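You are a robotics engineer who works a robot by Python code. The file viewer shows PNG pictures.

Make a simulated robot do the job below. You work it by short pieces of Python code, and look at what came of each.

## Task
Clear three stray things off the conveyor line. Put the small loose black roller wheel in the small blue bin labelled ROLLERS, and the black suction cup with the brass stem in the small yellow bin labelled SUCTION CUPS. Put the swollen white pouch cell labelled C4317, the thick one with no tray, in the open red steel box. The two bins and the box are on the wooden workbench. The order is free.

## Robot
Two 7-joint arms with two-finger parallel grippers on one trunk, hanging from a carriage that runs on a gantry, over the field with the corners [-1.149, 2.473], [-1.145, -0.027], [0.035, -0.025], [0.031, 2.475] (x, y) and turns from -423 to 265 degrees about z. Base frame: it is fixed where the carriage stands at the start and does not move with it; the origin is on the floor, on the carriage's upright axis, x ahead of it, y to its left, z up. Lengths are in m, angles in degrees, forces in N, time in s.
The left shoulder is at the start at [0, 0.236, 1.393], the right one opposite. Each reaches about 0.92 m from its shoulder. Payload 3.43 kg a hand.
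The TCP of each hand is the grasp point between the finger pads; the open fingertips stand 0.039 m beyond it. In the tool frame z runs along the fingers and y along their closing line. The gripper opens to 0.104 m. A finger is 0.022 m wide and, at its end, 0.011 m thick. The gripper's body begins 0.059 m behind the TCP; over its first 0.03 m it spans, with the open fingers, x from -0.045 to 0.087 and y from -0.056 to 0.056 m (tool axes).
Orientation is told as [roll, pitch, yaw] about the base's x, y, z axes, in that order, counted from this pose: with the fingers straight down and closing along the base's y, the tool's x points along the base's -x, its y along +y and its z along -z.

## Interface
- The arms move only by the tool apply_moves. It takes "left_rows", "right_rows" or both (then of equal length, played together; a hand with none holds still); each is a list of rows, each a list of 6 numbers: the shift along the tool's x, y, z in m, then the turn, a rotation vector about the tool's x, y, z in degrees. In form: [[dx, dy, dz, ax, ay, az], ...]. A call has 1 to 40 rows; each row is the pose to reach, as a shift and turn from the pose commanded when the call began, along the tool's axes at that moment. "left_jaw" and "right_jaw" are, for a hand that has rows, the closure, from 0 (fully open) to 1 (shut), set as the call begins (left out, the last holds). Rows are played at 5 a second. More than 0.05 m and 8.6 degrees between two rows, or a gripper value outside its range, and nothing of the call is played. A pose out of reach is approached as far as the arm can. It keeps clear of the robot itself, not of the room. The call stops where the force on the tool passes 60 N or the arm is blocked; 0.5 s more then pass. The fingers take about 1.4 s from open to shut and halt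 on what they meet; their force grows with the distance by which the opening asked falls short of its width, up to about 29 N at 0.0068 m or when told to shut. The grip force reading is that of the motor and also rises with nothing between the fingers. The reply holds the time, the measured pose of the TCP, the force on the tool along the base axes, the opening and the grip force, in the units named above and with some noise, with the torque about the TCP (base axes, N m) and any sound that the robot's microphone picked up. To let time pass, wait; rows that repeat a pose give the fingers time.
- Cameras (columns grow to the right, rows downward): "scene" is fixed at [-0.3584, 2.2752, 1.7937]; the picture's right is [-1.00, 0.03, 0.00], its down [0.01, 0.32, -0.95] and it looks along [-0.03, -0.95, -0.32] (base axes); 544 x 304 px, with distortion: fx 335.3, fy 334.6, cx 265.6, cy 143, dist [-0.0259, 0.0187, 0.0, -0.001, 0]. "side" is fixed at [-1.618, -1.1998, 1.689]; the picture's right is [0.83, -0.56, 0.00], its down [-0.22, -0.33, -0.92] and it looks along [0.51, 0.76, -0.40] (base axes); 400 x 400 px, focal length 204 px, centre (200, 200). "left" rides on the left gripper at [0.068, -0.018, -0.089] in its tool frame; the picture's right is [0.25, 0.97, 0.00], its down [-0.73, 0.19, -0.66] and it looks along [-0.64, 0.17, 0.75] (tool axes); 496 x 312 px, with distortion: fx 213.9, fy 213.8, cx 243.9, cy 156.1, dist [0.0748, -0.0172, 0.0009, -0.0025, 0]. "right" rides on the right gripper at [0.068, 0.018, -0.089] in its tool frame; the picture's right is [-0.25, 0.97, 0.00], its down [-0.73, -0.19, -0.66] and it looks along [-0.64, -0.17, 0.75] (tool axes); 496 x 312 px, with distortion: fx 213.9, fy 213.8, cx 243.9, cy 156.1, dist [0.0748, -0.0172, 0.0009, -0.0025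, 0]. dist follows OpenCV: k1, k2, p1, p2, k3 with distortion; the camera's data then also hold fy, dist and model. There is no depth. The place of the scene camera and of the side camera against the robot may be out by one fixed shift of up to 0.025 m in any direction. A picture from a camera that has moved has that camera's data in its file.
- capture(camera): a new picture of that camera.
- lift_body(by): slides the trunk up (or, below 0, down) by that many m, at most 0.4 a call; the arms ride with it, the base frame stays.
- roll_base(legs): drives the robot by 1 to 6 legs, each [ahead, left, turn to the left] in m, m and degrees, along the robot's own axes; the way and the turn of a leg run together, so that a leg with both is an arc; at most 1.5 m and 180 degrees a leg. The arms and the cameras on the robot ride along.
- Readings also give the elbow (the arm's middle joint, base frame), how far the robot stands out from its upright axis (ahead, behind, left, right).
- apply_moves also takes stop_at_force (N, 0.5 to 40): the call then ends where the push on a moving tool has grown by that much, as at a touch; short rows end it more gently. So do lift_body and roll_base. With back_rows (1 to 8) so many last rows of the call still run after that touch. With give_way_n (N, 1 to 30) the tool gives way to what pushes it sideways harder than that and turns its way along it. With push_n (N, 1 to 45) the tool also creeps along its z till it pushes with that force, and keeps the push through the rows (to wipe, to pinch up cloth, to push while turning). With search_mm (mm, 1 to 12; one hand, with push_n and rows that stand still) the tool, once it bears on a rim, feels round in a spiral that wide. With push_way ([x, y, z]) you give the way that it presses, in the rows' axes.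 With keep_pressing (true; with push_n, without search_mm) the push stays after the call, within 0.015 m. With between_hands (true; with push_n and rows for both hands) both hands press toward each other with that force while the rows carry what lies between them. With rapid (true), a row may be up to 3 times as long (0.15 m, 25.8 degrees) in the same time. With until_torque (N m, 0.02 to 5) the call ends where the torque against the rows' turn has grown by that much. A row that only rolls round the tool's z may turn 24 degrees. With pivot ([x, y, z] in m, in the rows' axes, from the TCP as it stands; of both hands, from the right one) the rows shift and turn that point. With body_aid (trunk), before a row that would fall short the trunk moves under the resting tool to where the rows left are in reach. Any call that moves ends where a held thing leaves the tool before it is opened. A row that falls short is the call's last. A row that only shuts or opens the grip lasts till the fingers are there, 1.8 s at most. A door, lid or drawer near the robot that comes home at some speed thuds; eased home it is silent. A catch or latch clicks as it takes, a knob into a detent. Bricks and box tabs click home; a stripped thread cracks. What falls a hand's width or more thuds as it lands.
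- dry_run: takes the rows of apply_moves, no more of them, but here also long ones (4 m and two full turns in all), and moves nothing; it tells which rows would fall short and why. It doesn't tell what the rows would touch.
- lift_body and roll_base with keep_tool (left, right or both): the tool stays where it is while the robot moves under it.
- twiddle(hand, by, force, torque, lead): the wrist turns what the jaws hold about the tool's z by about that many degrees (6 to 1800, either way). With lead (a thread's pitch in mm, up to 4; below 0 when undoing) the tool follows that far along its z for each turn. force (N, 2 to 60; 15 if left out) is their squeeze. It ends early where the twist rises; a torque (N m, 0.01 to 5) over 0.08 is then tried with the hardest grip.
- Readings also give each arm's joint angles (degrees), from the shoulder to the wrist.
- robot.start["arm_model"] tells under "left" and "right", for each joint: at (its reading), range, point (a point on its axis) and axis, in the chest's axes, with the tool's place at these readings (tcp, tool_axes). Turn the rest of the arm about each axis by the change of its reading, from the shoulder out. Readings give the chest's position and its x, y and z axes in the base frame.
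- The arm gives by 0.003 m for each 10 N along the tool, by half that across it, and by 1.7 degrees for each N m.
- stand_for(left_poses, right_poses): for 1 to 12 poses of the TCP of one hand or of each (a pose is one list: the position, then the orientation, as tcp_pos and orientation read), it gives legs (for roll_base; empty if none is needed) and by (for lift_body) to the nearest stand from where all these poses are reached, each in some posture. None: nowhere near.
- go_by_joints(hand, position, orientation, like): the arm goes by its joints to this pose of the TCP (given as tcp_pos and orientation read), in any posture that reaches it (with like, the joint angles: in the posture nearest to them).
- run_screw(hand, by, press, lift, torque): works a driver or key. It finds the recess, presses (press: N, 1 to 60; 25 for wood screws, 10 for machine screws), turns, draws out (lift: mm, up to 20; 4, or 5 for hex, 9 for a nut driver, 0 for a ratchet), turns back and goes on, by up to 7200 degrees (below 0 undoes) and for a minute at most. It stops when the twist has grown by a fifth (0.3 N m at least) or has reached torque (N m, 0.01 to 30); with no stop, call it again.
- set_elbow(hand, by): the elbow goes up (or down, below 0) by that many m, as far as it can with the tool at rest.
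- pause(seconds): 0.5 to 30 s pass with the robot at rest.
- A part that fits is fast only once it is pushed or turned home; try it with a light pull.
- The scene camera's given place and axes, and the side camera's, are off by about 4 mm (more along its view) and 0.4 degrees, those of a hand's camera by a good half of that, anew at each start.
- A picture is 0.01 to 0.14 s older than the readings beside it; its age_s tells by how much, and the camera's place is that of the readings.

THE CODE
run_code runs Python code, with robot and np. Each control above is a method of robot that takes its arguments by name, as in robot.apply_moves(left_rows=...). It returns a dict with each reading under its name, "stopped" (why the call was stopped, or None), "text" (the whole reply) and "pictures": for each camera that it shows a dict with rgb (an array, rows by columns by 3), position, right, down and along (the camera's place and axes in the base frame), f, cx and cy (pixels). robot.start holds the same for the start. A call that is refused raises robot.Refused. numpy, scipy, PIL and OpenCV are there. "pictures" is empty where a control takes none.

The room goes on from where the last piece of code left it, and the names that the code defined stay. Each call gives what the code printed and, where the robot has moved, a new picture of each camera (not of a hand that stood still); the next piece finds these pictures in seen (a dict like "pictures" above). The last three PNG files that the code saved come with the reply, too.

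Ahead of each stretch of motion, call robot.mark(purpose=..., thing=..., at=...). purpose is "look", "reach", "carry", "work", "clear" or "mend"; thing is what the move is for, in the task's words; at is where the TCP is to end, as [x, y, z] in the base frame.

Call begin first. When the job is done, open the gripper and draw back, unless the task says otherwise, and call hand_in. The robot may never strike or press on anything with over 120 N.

Request:
begin()

```text
The code runs in /workdir/runs/start0.
clock: 0.0
left_tcp_pos: [0.4071, 0.2472, 1.1271]
left_orientation: [0.0, 0.0, -0.1]
left_contact_force: [-0.9, 0.2, 0.5]
left_moment: [-0.02, -0.02, 0.0]
left_gripper_width: 0.104
left_grasp_force: 0.0
left_joint angles: [1.6, -36.0, 89.5, 64.6, 105.8, 163.9, 104.2]
left_elbow: [0.0604, 0.2369, 1.1955]
right_tcp_pos: [0.4456, -0.1683, 1.1512]
right_orientation: [-0.1, 0.0, -0.1]
right_contact_force: [0.0, -0.3, 0.2]
right_moment: [0.01, -0.01, 0.0]
right_gripper_width: 0.1039
right_grasp_force: 0.1
right_joint angles: [-8.6, -23.4, 92.1, 49.3, 105.8, 163.9, 114.4]
right_elbow: [0.0992, -0.2212, 1.2206]
trunk travel left (down, up): [-0.407, 0.233]
robot x, y, heading: [-0.001, 0.0012, 0.1]
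stands out: [0.506, 0.169, 0.313, 0.317]
chest position: [0.0, 0.0007, 1.3945]
chest axes: [[1.0, 0.0, 0.0], [0.0, 1.0, 0.0], [0.0, 0.0, 1.0]]
at 0 s; pictures: scene, right, left, side
```

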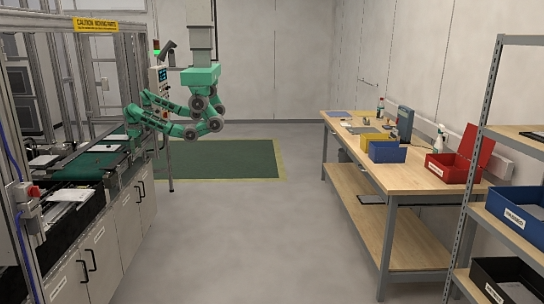

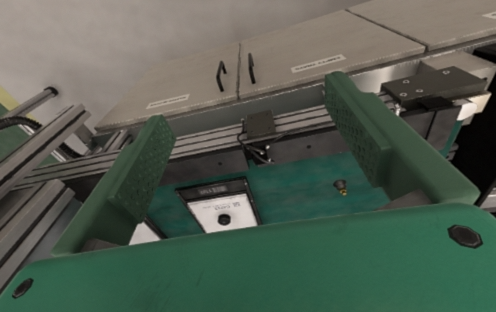

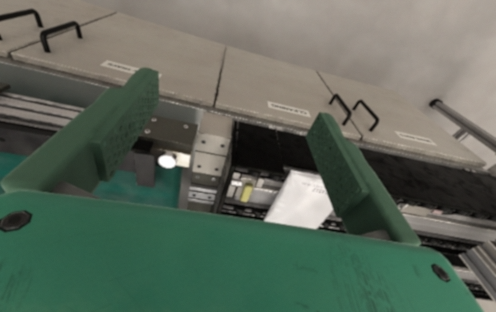

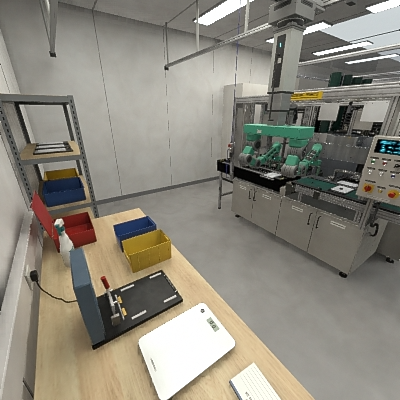

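```python
from PIL import Image
import cv2
print(robot.start.keys())
P=robot.start['pictures']
for k,v in P.items():
    print(k,{a:(b if a!='rgb' else b.shape) for a,b in v.items()})
def save(p,name,box=None,s=3):
    im=Image.fromarray(p['rgb'] if isinstance(p,dict) else p)
    if box: im=im.crop(box)
    im=im.resize((int(im.width*s),int(im.height*s)),Image.BICUBIC); im.save(name)
save(P['scene'],'a.png',s=3)
save(P['right'],'b.png',s=3)
save(P['left'],'c.png',s=3)
print(robot.start['arm_model'])
```

```text
dict_keys(['stopped', 'text', 'clock', 'left_tcp_pos', 'left_orientation', 'left_contact_force', 'left_moment', 'left_gripper_width', 'left_grasp_force', 'left_joint angles', 'left_elbow', 'right_tcp_pos', 'right_orientation', 'right_contact_force', 'right_moment', 'right_gripper_width', 'right_grasp_force', 'right_joint angles', 'right_elbow', 'trunk travel left (down, up)', 'robot x, y, heading', 'stands out', 'chest position', 'chest axes', 'pictures', 'arm_model'])
scene {'position': array([-0.3584,  2.2752,  1.7937]), 'right': array([-0.9995,  0.033 ,  0.    ]), 'down': array([ 0.0105,  0.3184, -0.9479]), 'along': array([-0.0312, -0.9474, -0.3186]), 'f': 335.3, 'cx': 265.6, 'cy': 143.0, 'fy': 334.6, 'dist': array([-0.0259,  0.0187,  0.    , -0.001 ,  0.    ]), 'model': 'radial', 'age_s': 0.103, 'rgb': (304, 544, 3)}
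right {'position': array([ 0.3765, -0.1516,  1.2394]), 'right': array([2.530e-01, 9.674e-01, 2.000e-04]), 'down': array([ 0.7289, -0.1908,  0.6576]), 'along': array([ 0.6362, -0.1663, -0.7534]), 'f': 213.9, 'cx': 243.9, 'cy': 156.1, 'fy': 213.8, 'dist': array([ 0.0748, -0.0172,  0.0009, -0.0025,  0.    ]), 'model': 'radial', 'age_s': 0.124, 'rgb': (312, 496, 3)}
left {'position': array([0.3401, 0.2302, 1.2149]), 'right': array([-2.519e-01,  9.677e-01,  5.000e-04]), 'down': array([0.7305, 0.1898, 0.656 ]), 'along': array([ 0.6348,  0.1656, -0.7548]), 'f': 213.9, 'cx': 243.9, 'cy': 156.1, 'fy': 213.8, 'dist': array([ 0.0748, -0.0172,  0.0009, -0.0025,  0.    ]), 'model': 'radial', 'age_s': 0.121, 'rgb': (312, 496, 3)}
side {'position': array([-1.618 , -1.1998,  1.689 ]), 'right': array([ 0.8318, -0.555 ,  0.    ]), 'down': array([-0.22  , -0.3297, -0.9181]), 'along': array([ 0.5096,  0.7637, -0.3963]), 'f': 204.1, 'cx': 200.0, 'cy': 200.0, 'age_s': 0.114, 'rgb': (400, 400, 3)}
{'left': {'at': [1.61, -36.02, 89.51, 64.56, 105.82, 163.86, 104.21], 'range': [[-107.0, 107.0], [-66.0, 124.0], [-26.0, 95.0], [2.0, 147.0], [-164.0, 164.0], [-164.0, 164.0], [-172.0, 172.0]], 'point': [[0.0, 0.2359, 0.1028], [0.0, 0.2359, 0.0], [-0.0951, 0.2332, -0.1308], [0.0572, 0.2375, -0.1968], [0.1811, 0.241, -0.1733], [0.407, 0.2474, -0.0528], [0.4071, 0.2474, -0.1228]], 'axis': [[0.0, 0.0, 1.0], [0.0281, -0.9996, 0.0], [0.0281, -0.9996, 0.0], [0.0281, -0.9996, 0.0], [-0.8822, -0.0248, -0.4702], [-0.8395, 0.2126, 0.5001], [-0.0001, 0.0, 1.0]], 'slides': [False, False, False, False, False, False, False], 'tcp': [0.4071, 0.2474, -0.2673], 'tool_axes': [[-1.0, 0.0001, -0.0001], [0.0001, 1.0, 0.0], [0.0001, 0.0, -1.0]]}, 'right': {'at': [-8.58, -23.42, 92.14, 49.31, 105.76, 163.87, 114.38], 'range':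 [[-107.0, 107.0], [-66.0, 124.0], [-26.0, 95.0], [2.0, 147.0], [-164.0, 164.0], [-164.0, 164.0], [-172.0, 172.0]], 'point': [[0.0, -0.2359, 0.1028], [0.0, -0.2359, 0.0], [-0.0635, -0.2455, -0.1484], [0.0989, -0.221, -0.1721], [0.2215, -0.2025, -0.1486], [0.445, -0.1688, -0.0282], [0.445, -0.1688, -0.0982]], 'axis': [[0.0, 0.0, -1.0], [0.1492, -0.9888, 0.0], [0.1492, -0.9888, 0.0], [0.1492, -0.9888, 0.0], [0.8728, 0.1317, 0.47], [0.7887, 0.3569, -0.5006], [-0.0001, -0.0009, -1.0]], 'slides': [False, False, False, False, False, False, False], 'tcp': [0.445, -0.169, -0.2427], 'tool_axes': [[-1.0, 0.0002, 0.0001], [0.0002, 1.0, -0.0009], [-0.0001, -0.0009, -1.0]]}}
at 0 s; pictures: a.png, b.png, c.png
```

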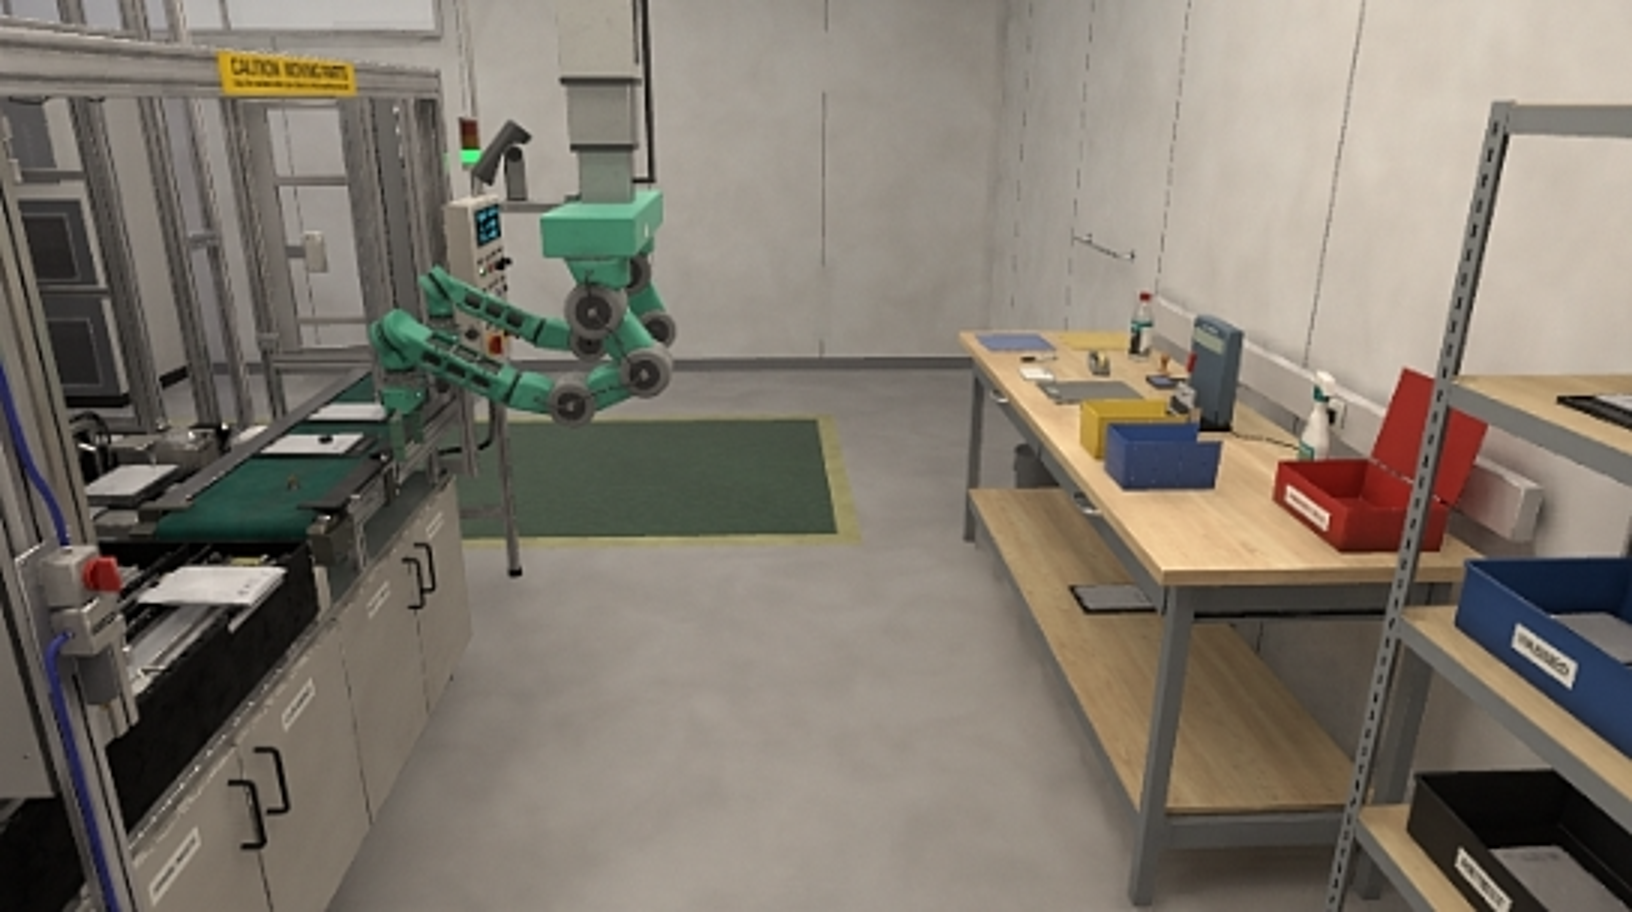

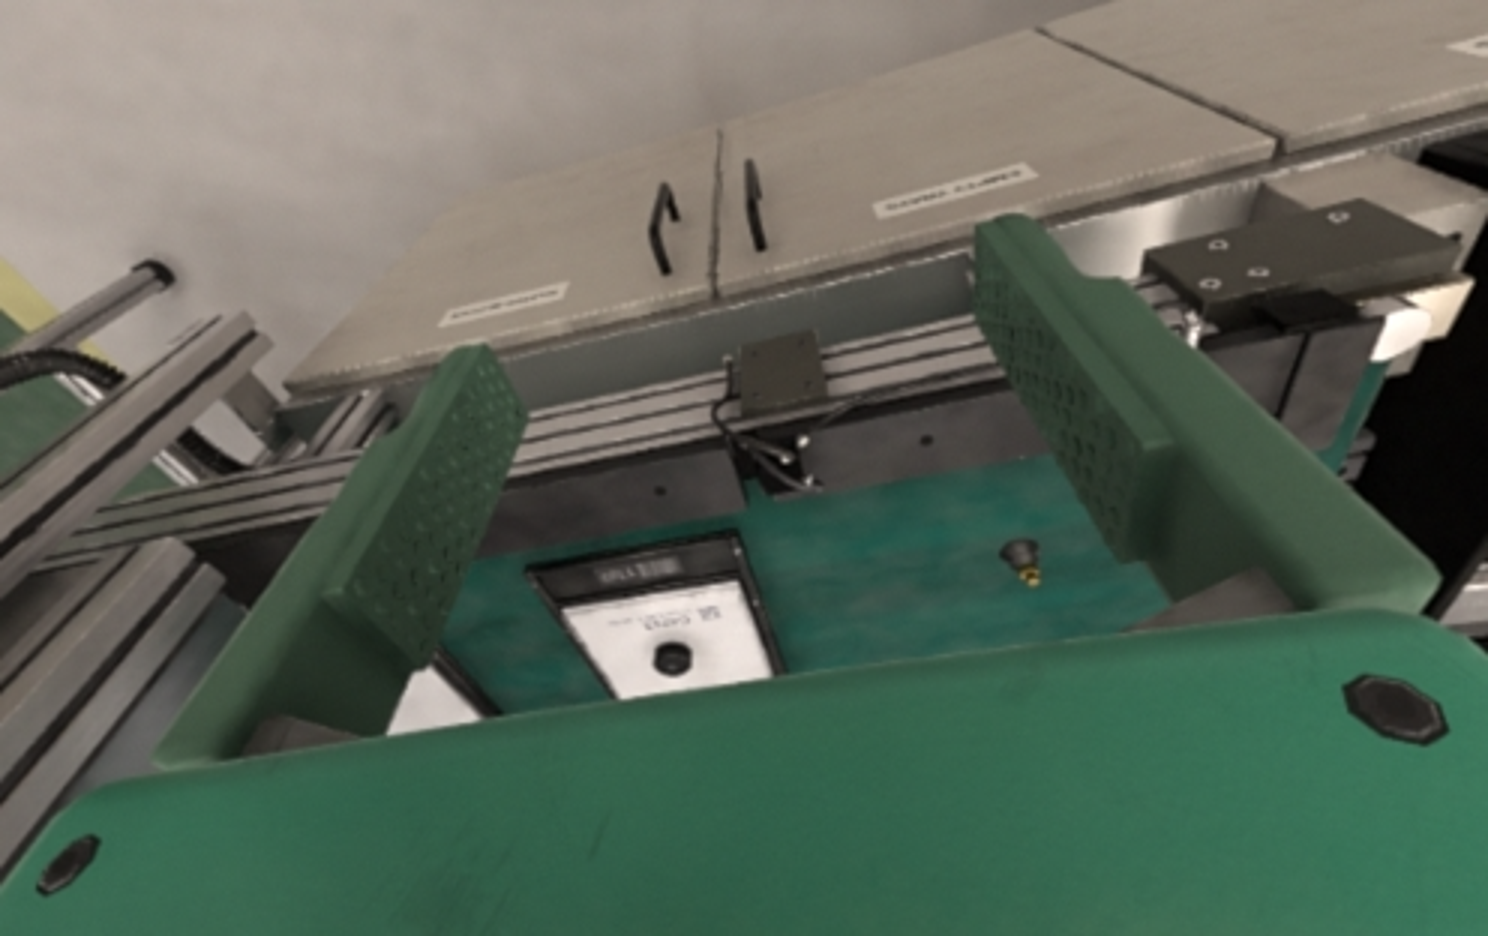

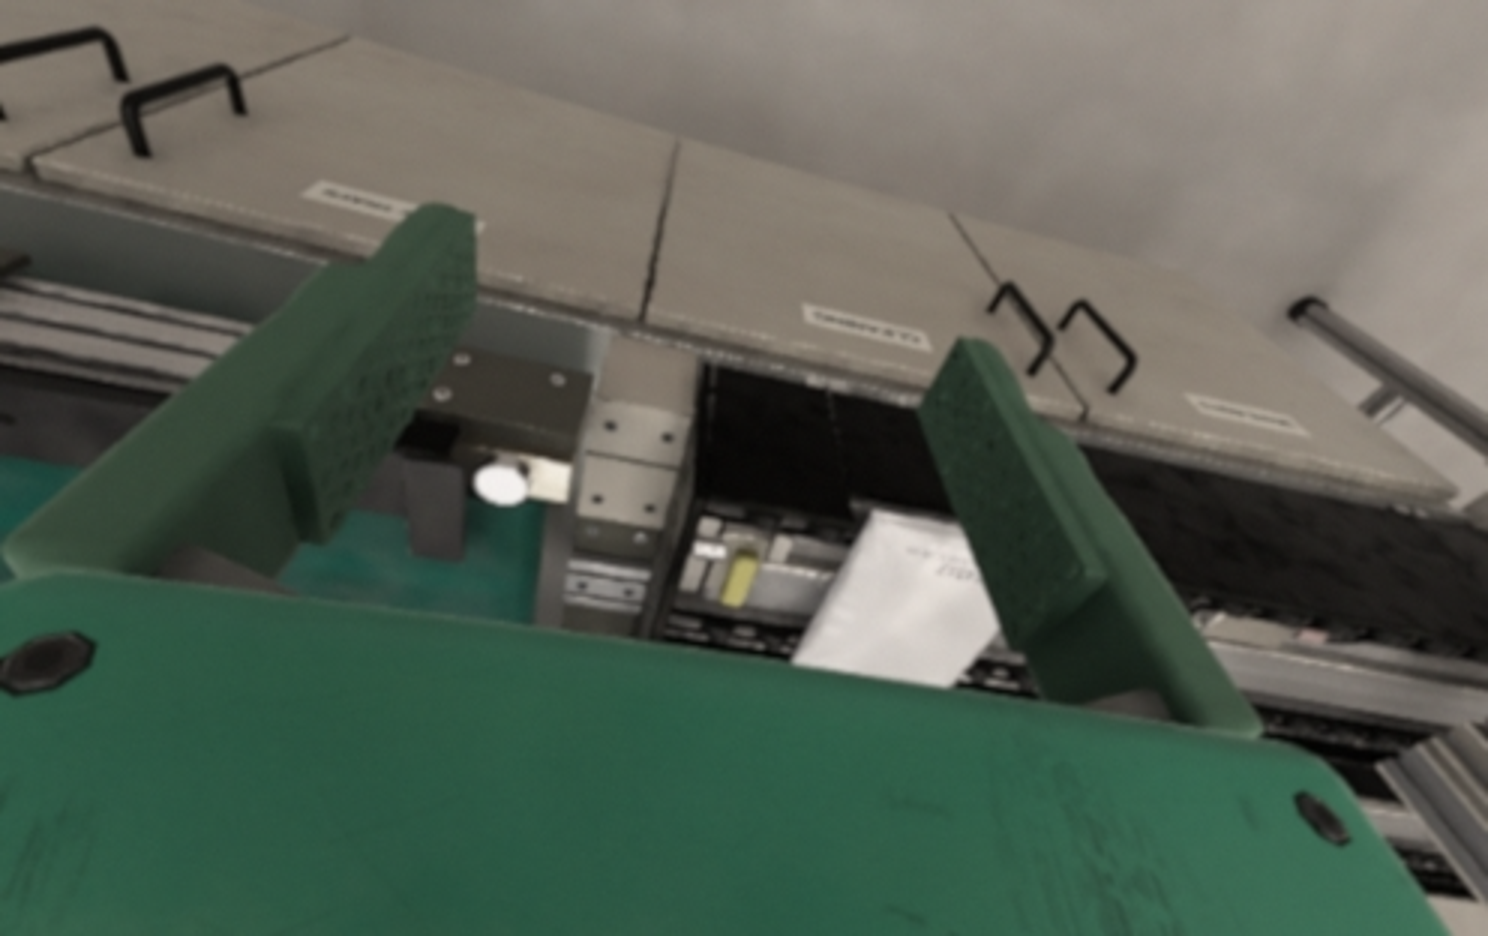

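```python
def cap(c,n=6):
    ps=[]
    for i in range(n):
        r=robot.capture(camera=c); ps.append(r['pictures'][c])
    p=dict(ps[-1]); p['rgb']=np.clip(np.mean([q['rgb'].astype(float) for q in ps],0),0,255).astype(np.uint8)
    for k in ['position','right','down','along']:
        p[k]=np.mean([q[k] for q in ps],0)
    return p
def KD(p):
    K=np.array([[p['f'],0,p['cx']],[0,p.get('fy',p['f']),p['cy']],[0,0,1.]]); return K,np.array(p.get('dist',np.zeros(5)),float)
def Rc(p): return np.array([p['right'],p['down'],p['along']]).T
def ray(p,u,v):
    K,D=KD(p); x=cv2.undistortPoints(np.array([[[u,v]]],float),K,D)[0,0]
    d=Rc(p)@np.array([x[0],x[1],1]); return np.array(p['position']),d/np.linalg.norm(d)
def proj(p,X):
    K,D=KD(p); X=np.atleast_2d(X).astype(float); Y=(X-p['position'])@Rc(p)
    return cv2.projectPoints(Y,np.zeros(3),np.zeros(3),K,D)[0][:,0]
def onz(p,u,v,z):
    o,d=ray(p,u,v); return o+d*(z-o[2])/d[2]
def tri(*obs):
    A=np.zeros((3,3));b=np.zeros(3);rs=[ray(*o) for o in obs]
    for o,d in rs:
        M=np.eye(3)-np.outer(d,d);A+=M;b+=M@o
    X=np.linalg.solve(A,b)
    return X,[float(np.linalg.norm(np.cross(X-o,d))) for o,d in rs]
np.set_printoptions(precision=4,suppress=True)
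S0={c:cap(c,8) for c in ['scene','side','left','right']}
save(S0['scene'],'a.png',(0,110,160,230),10)
save(S0['side'],'b.png',(230,120,400,240),9)
save(S0['side'],'c.png',(0,170,200,310),8)
```

```text
at 0 s; pictures: a.png, b.png, c.png
```

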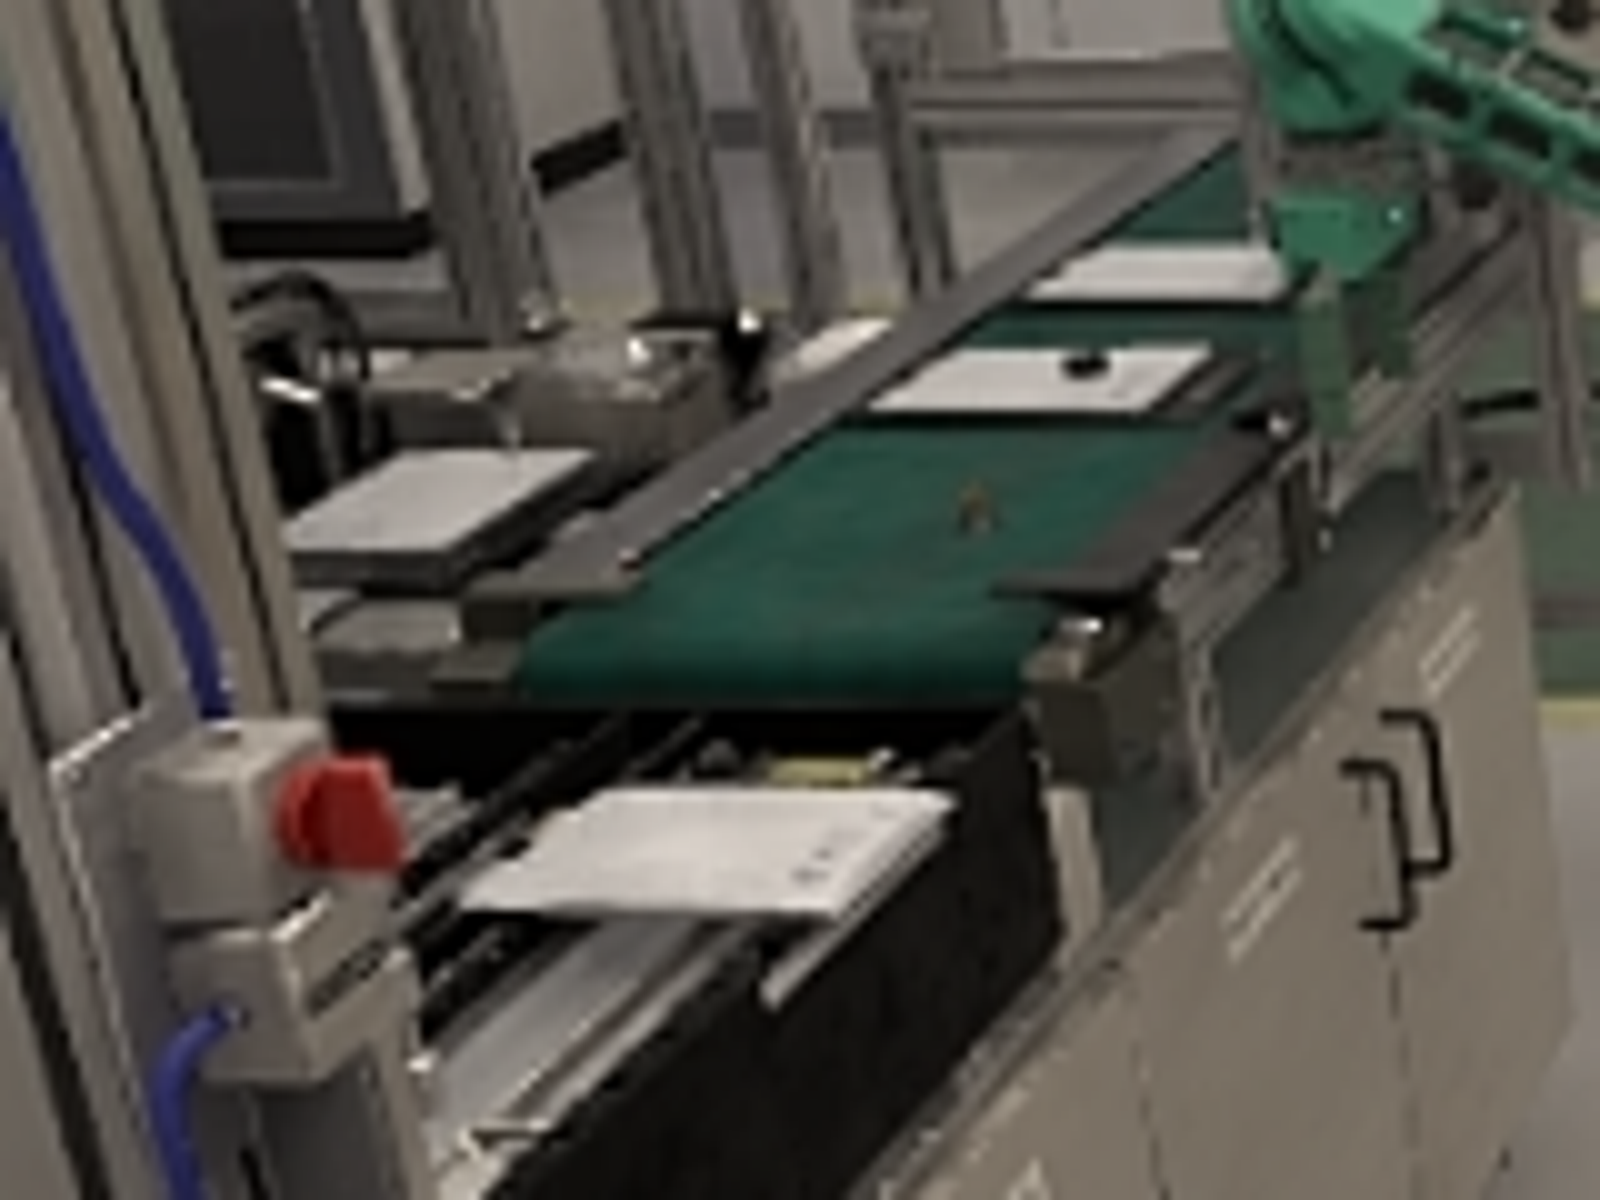

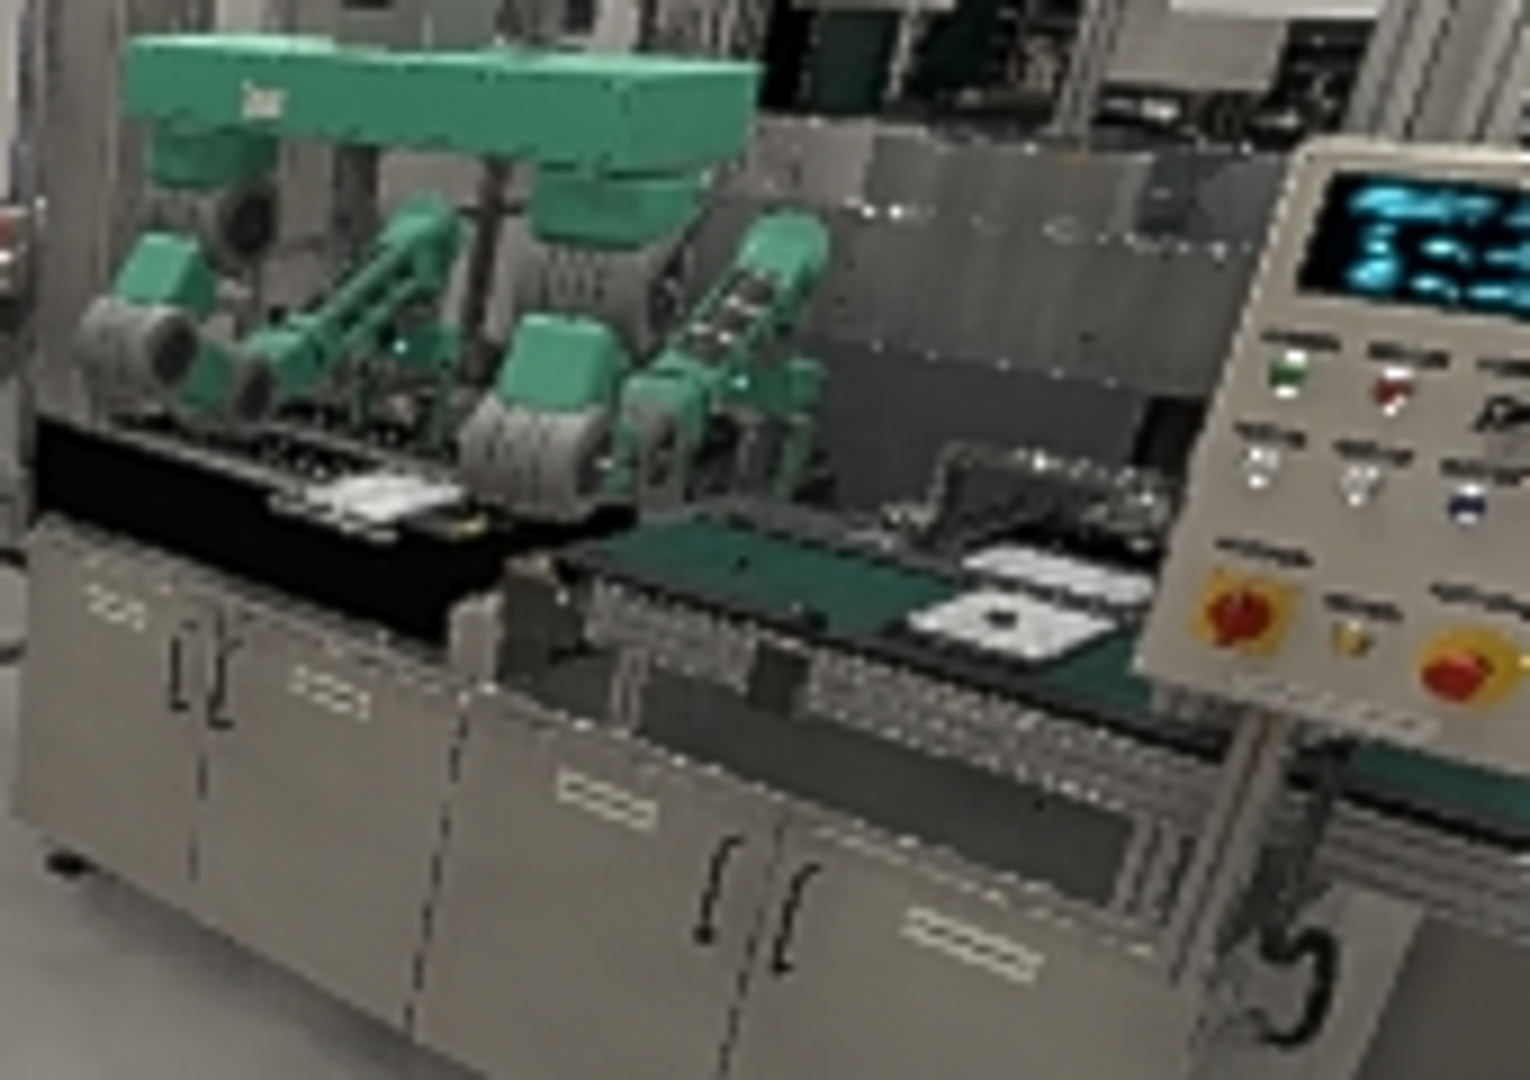

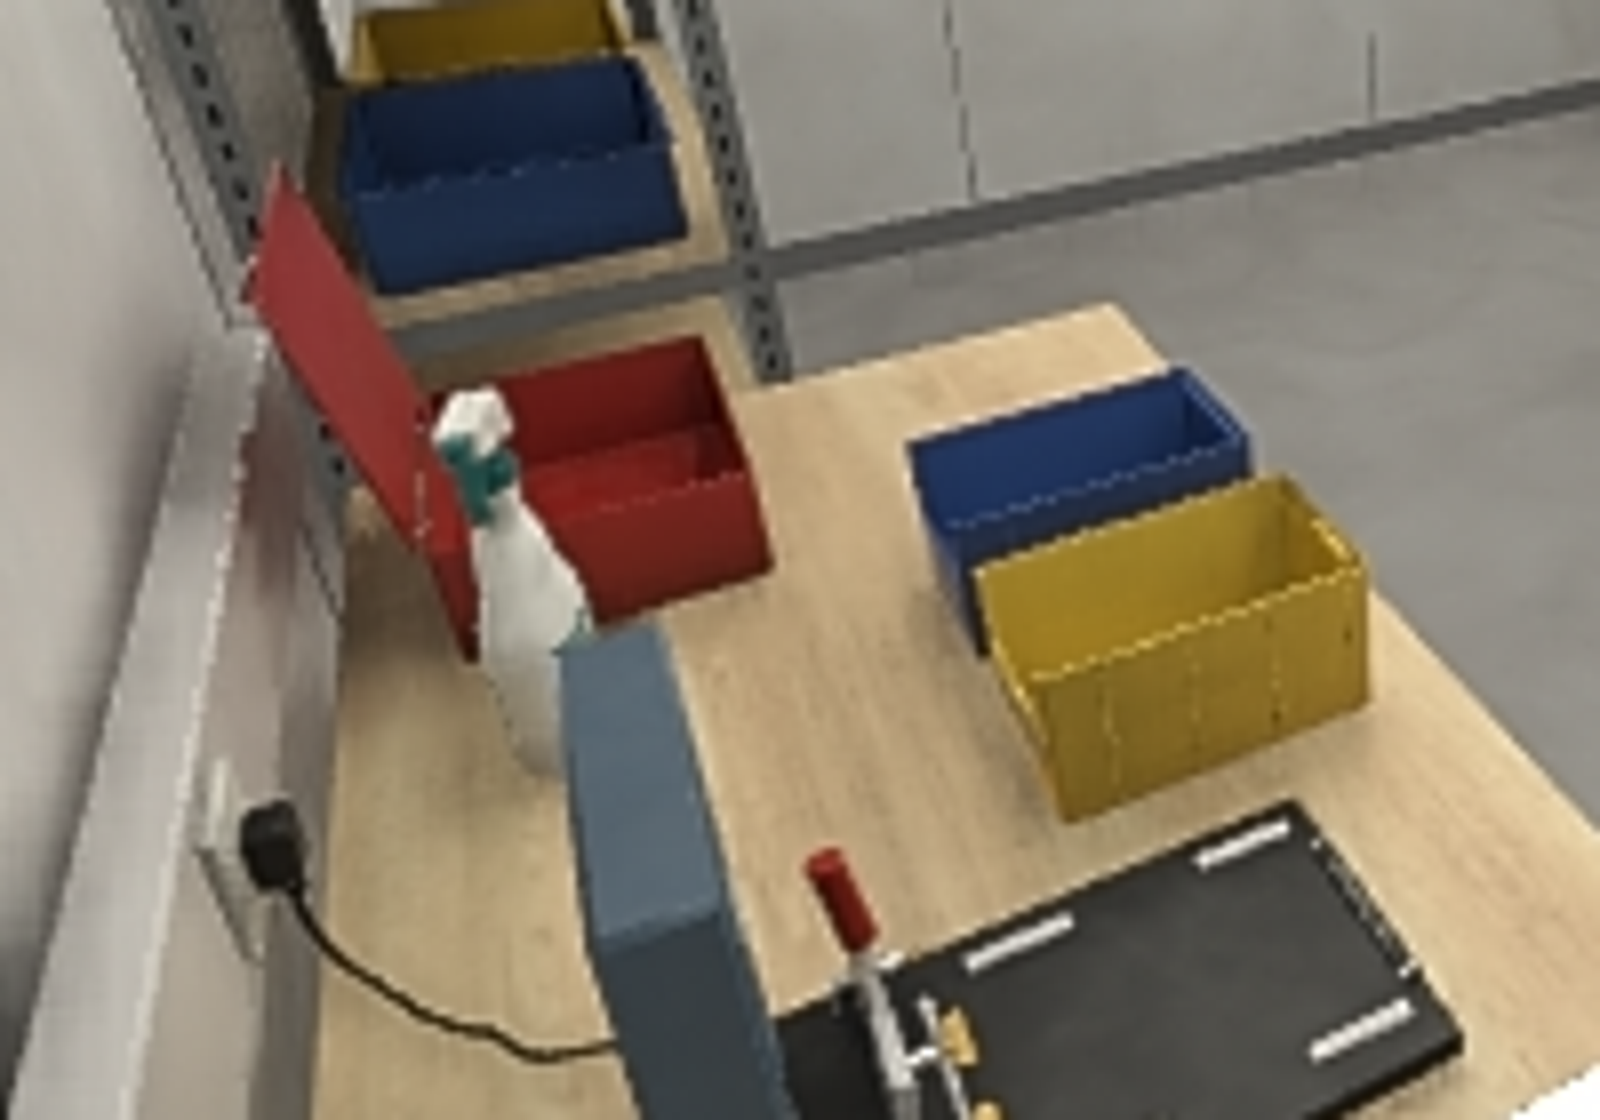

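```python
sc,sd,L0,R0=S0['scene'],S0['side'],S0['left'],S0['right']
def c(x0,y0,s): return lambda X,Y:(x0+X/s-.5,y0+Y/s-.5)
A=c(0,110,10);B=c(230,120,9);C=c(0,170,8);T=c(0,0,3)
print('roller',tri((sc,*A(1083,364)),(sd,*B(1002,617)),(R0,*T(672,658))))
print('roller',tri((sc,*A(1083,364)),(R0,*T(672,658))))
print('cup',tri((sc,*A(975,520)),(sd,*B(742,563)),(R0,*T(1020,553))))
print('cup',tri((sc,*A(975,520)),(R0,*T(1020,553))))
print('cup top',tri((sc,*A(972,487)),(R0,*T(1033,578))))
print('screw LR',tri((L0,*T(558,379)),(R0,*T(1338,216))))
print('screw LR',tri((L0,*T(461,358)),(R0,*T(1217,245))),tri((L0,*T(442,393)),(R0,*T(1258,273))))
print('door corner LR',tri((L0,*T(645,318)),(R0,*T(1278,145))),tri((L0,*T(645,318)),(R0,*T(1278,145)),(sc,*A(1120,965))),)
print('cell corner',tri((L0,*T(873,510)),(sc,*A(950,795))))
save(S0['scene'],'a.png',(340,100,510,200),9)
save(R0,'b.png',(160,150,380,250),7)
save(L0,'c.png',(220,140,380,250),9)
```

```text
roller (array([ 0.8286, -0.3141,  0.923 ]), [0.010068055475668442, 0.006896642439710969, 0.012259274549360946])
roller (array([ 0.8417, -0.3297,  0.9133]), [0.007437914661525037, 0.007437914661525217])
cup (array([ 0.7907, -0.0187,  0.9066]), [0.01208603623527336, 0.016561210091261793, 0.015737029545838704])
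cup (array([ 0.8006, -0.0312,  0.8939]), [0.006330679308594196, 0.006330679308594033])
cup top (array([ 0.7983, -0.0308,  0.9203]), [0.006569459067070784, 0.006569459067070861])
screw LR (array([0.6217, 0.1729, 0.8197]), [0.0012749160278165736, 0.0012749160278165733])
screw LR (array([0.6215, 0.107 , 0.82  ]), [0.001409580984396738, 0.0014095809843966938]) (array([0.6222, 0.1079, 0.8617]), [0.0012574514364151284, 0.0012574514364150338])
door corner LR (array([0.6347, 0.2235, 0.675 ]), [0.0005692664332901117, 0.0005692664332901485]) (array([0.6325, 0.2244, 0.6675]), [0.006098046550190786, 0.005018300898556776, 0.010684037108178933])
cell corner (array([0.6239, 0.4079, 0.8845]), [0.004434711934109027, 0.0044347119341088545])
at 0 s; pictures: a.png, b.png, c.png
```

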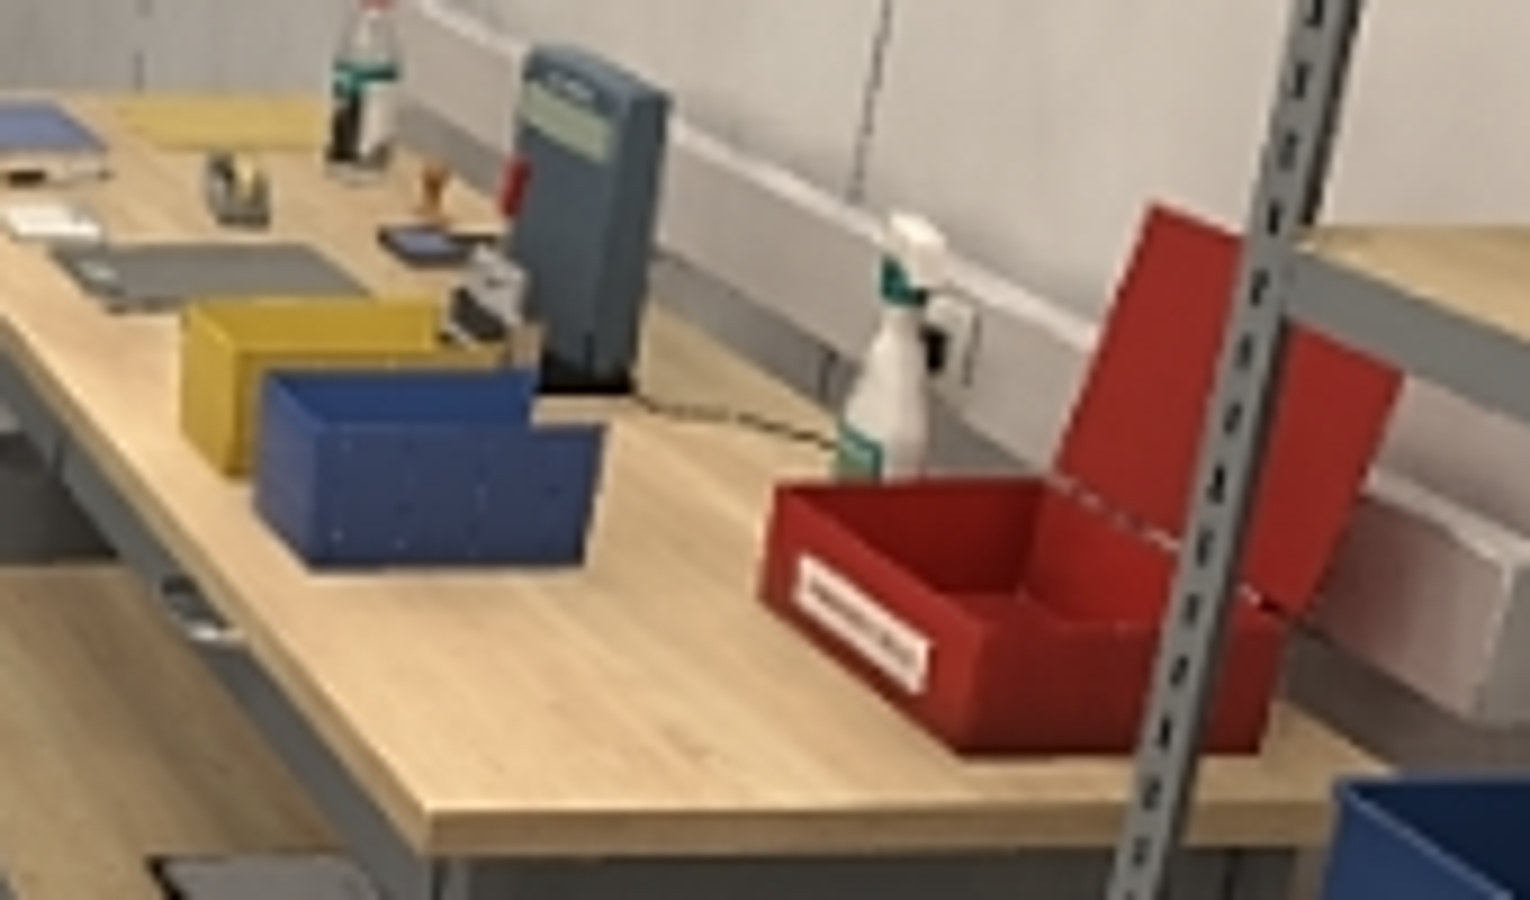

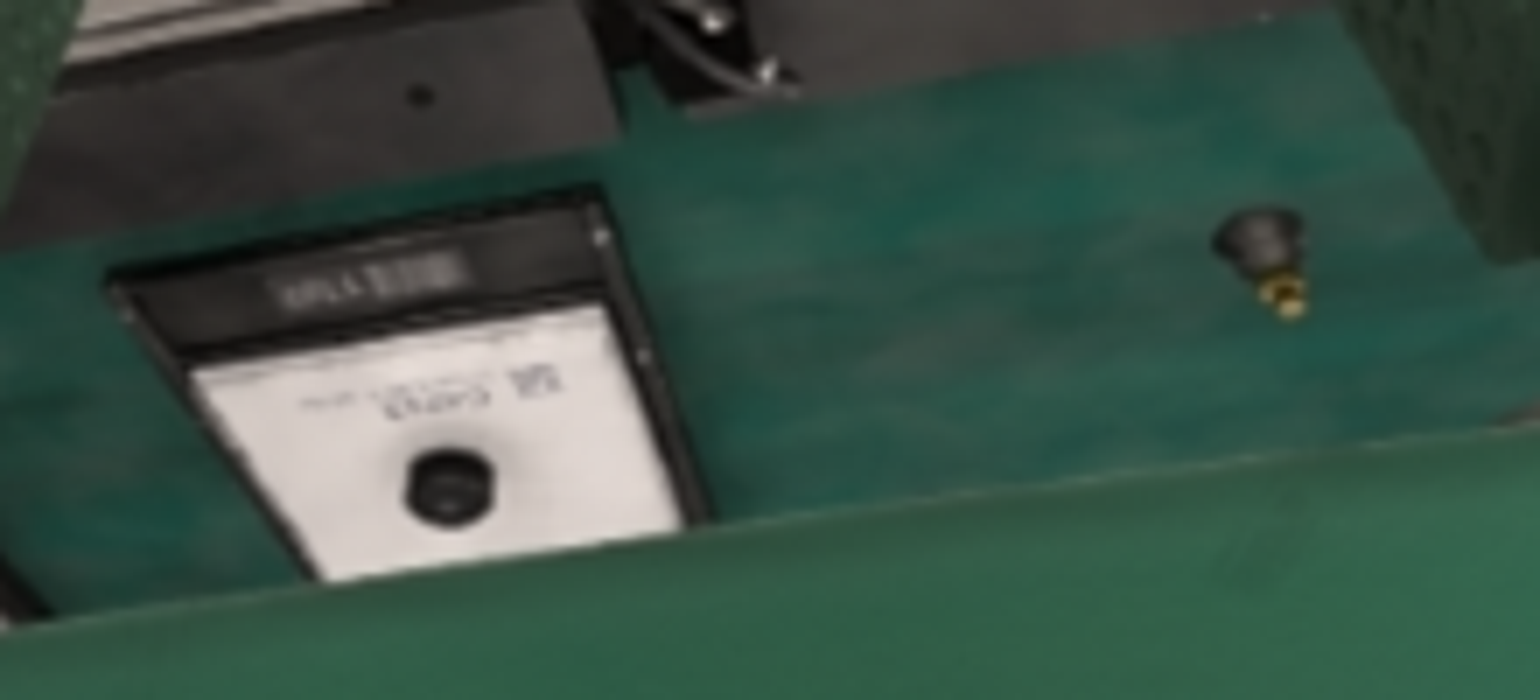

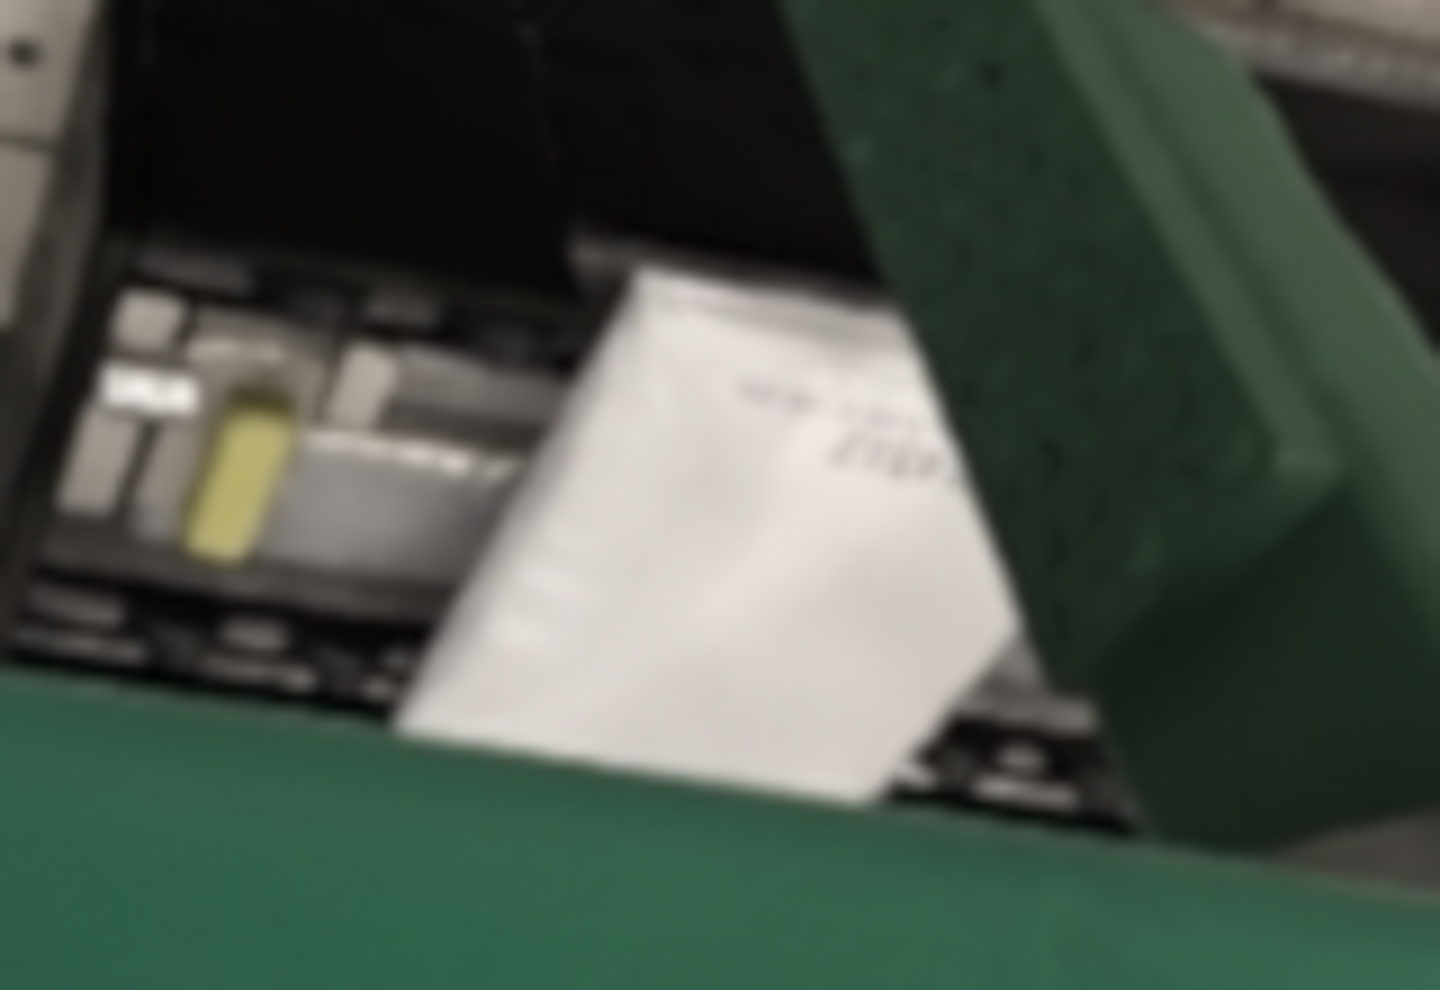

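```python
D_=c(340,100,9);E=c(220,140,9)
for z in (0.885,0.895,0.905):
    print(z,'scene',[onz(sc,*A(*q),z)[:2] for q in [(950,795),(835,915),(460,905),(615,790),(770,1000)]])
    print(z,'left',[onz(L0,*E(*q),z)[:2] for q in [(640,270),(900,315),(395,728),(875,800),(1015,630),(570,240)]])
print('blue top')
for a,b in [((315,428),(1180,370)),((607,426),(908,443)),((265,373),(1250,440)),((535,370),(950,528))]:
    print(tri((sc,*D_(*a)),(sd,*C(*b))))
print('yellow top')
for a,b in [((235,352),(1285,477)),((505,348),(978,570)),((185,303),(1365,562)),((440,300),(1030,683)),((183,433),(1368,700))]:
    print(tri((sc,*D_(*a)),(sd,*C(*b))))
print('red')
for a,b in [((975,625),(700,338)),((778,487),(752,475)),((760,598),(772,567)),((1155,203),(245,295)),((1405,372),(280,165)),((1290,622),(430,397))]:
    print(tri((sc,*D_(*a)),(sd,*C(*b))))
print('bench',tri((sc,*D_(430,812)),(sd,*C(1115,303))))
print('spray',tri((sc,*D_(915,220)),(sd,*C(475,400))))
```

```text
0.885 scene [array([0.6168, 0.4149]), array([0.6137, 0.5661]), array([0.8326, 0.548 ]), array([0.8243, 0.402 ]), array([0.6029, 0.6612])]
0.885 left [array([0.6292, 0.4097]), array([0.6275, 0.4764]), array([0.83  , 0.4132]), array([0.8282, 0.571 ]), array([0.7359, 0.5677]), array([0.6242, 0.3899])]
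0.895 scene [array([0.6061, 0.4353]), array([0.603 , 0.5849]), array([0.8195, 0.567 ]), array([0.8113, 0.4227]), array([0.5923, 0.6789])]
0.895 left [array([0.6205, 0.4042]), array([0.6188, 0.469 ]), array([0.8151, 0.4076]), array([0.8135, 0.5607]), array([0.7239, 0.5575]), array([0.6156, 0.3851])]
0.905 scene [array([0.5954, 0.4558]), array([0.5923, 0.6037]), array([0.8064, 0.586 ]), array([0.7983, 0.4433]), array([0.5818, 0.6967])]
0.905 left [array([0.6117, 0.3988]), array([0.6101, 0.4615]), array([0.8003, 0.4021]), array([0.7987, 0.5504]), array([0.7119, 0.5473]), array([0.6069, 0.3802])]
blue top
(array([-1.2104,  0.072 ,  1.0136]), [0.008540503438359624, 0.008540503438359201])
(array([-1.4429,  0.0702,  1.0137]), [0.005969725940803737, 0.005969725940803891])
(array([-1.2111, -0.0717,  1.0119]), [0.0021484095985502454, 0.0021484095985502003])
(array([-1.4451, -0.0746,  1.0125]), [0.005775262568269977, 0.005775262568270153])
yellow top
(array([-1.208 , -0.1369,  1.0091]), [0.0031343418254106176, 0.0031343418254106783])
(array([-1.4432, -0.1376,  1.0112]), [0.003745747966709306, 0.003745747966709219])
(array([-1.2075, -0.2783,  1.0097]), [0.0030372219935798964, 0.0030372219935795052])
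(array([-1.4459, -0.2844,  1.0097]), [0.006017185152790918, 0.0060171851527906686])
(array([-1.2141, -0.2763,  0.8871]), [0.0010171718837622057, 0.0010171718837623759])
red
(array([-1.5543,  0.4181,  0.9918]), [0.00969634500656568, 0.009696345006565674])
(array([-1.5534,  0.1365,  0.9864]), [0.00665979087203933, 0.006659790872038893])
(array([-1.5532,  0.14  ,  0.895 ]), [0.008200551725681243, 0.008200551725681618])
(array([-1.8184,  0.1265,  1.2154]), [0.01157998196307742, 0.01157998196307767])
(array([-1.8094,  0.4418,  1.196 ]), [0.026988247314087912, 0.026988247314088068])
(array([-1.7701,  0.4232,  0.9923]), [0.006436875172159268, 0.0064368751721595755])
bench (array([-1.1476,  0.499 ,  0.8933]), [0.0030083950410831543, 0.0030083950410832753])
spray (array([-1.7062, -0.0008,  1.1636]), [0.00698021369078814, 0.00698021369078832])
at 0 s; pictures: none, as the robot has not moved
```

```python
def gam(p,g=0.5): return (255*(p['rgb']/255.)**g).astype(np.uint8)
L0=cap('left',20); sc=cap('scene',20); sd=cap('side',20); R0=cap('right',12)
save(gam(L0),'a.png',(170,90,496,280),5)
save(gam(sc),'b.png',(25,165,125,245),15)
save(gam(sd),'c.png',(230,160,310,210),18)
```

```text
at 0 s; pictures: a.png, b.png, c.png
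```

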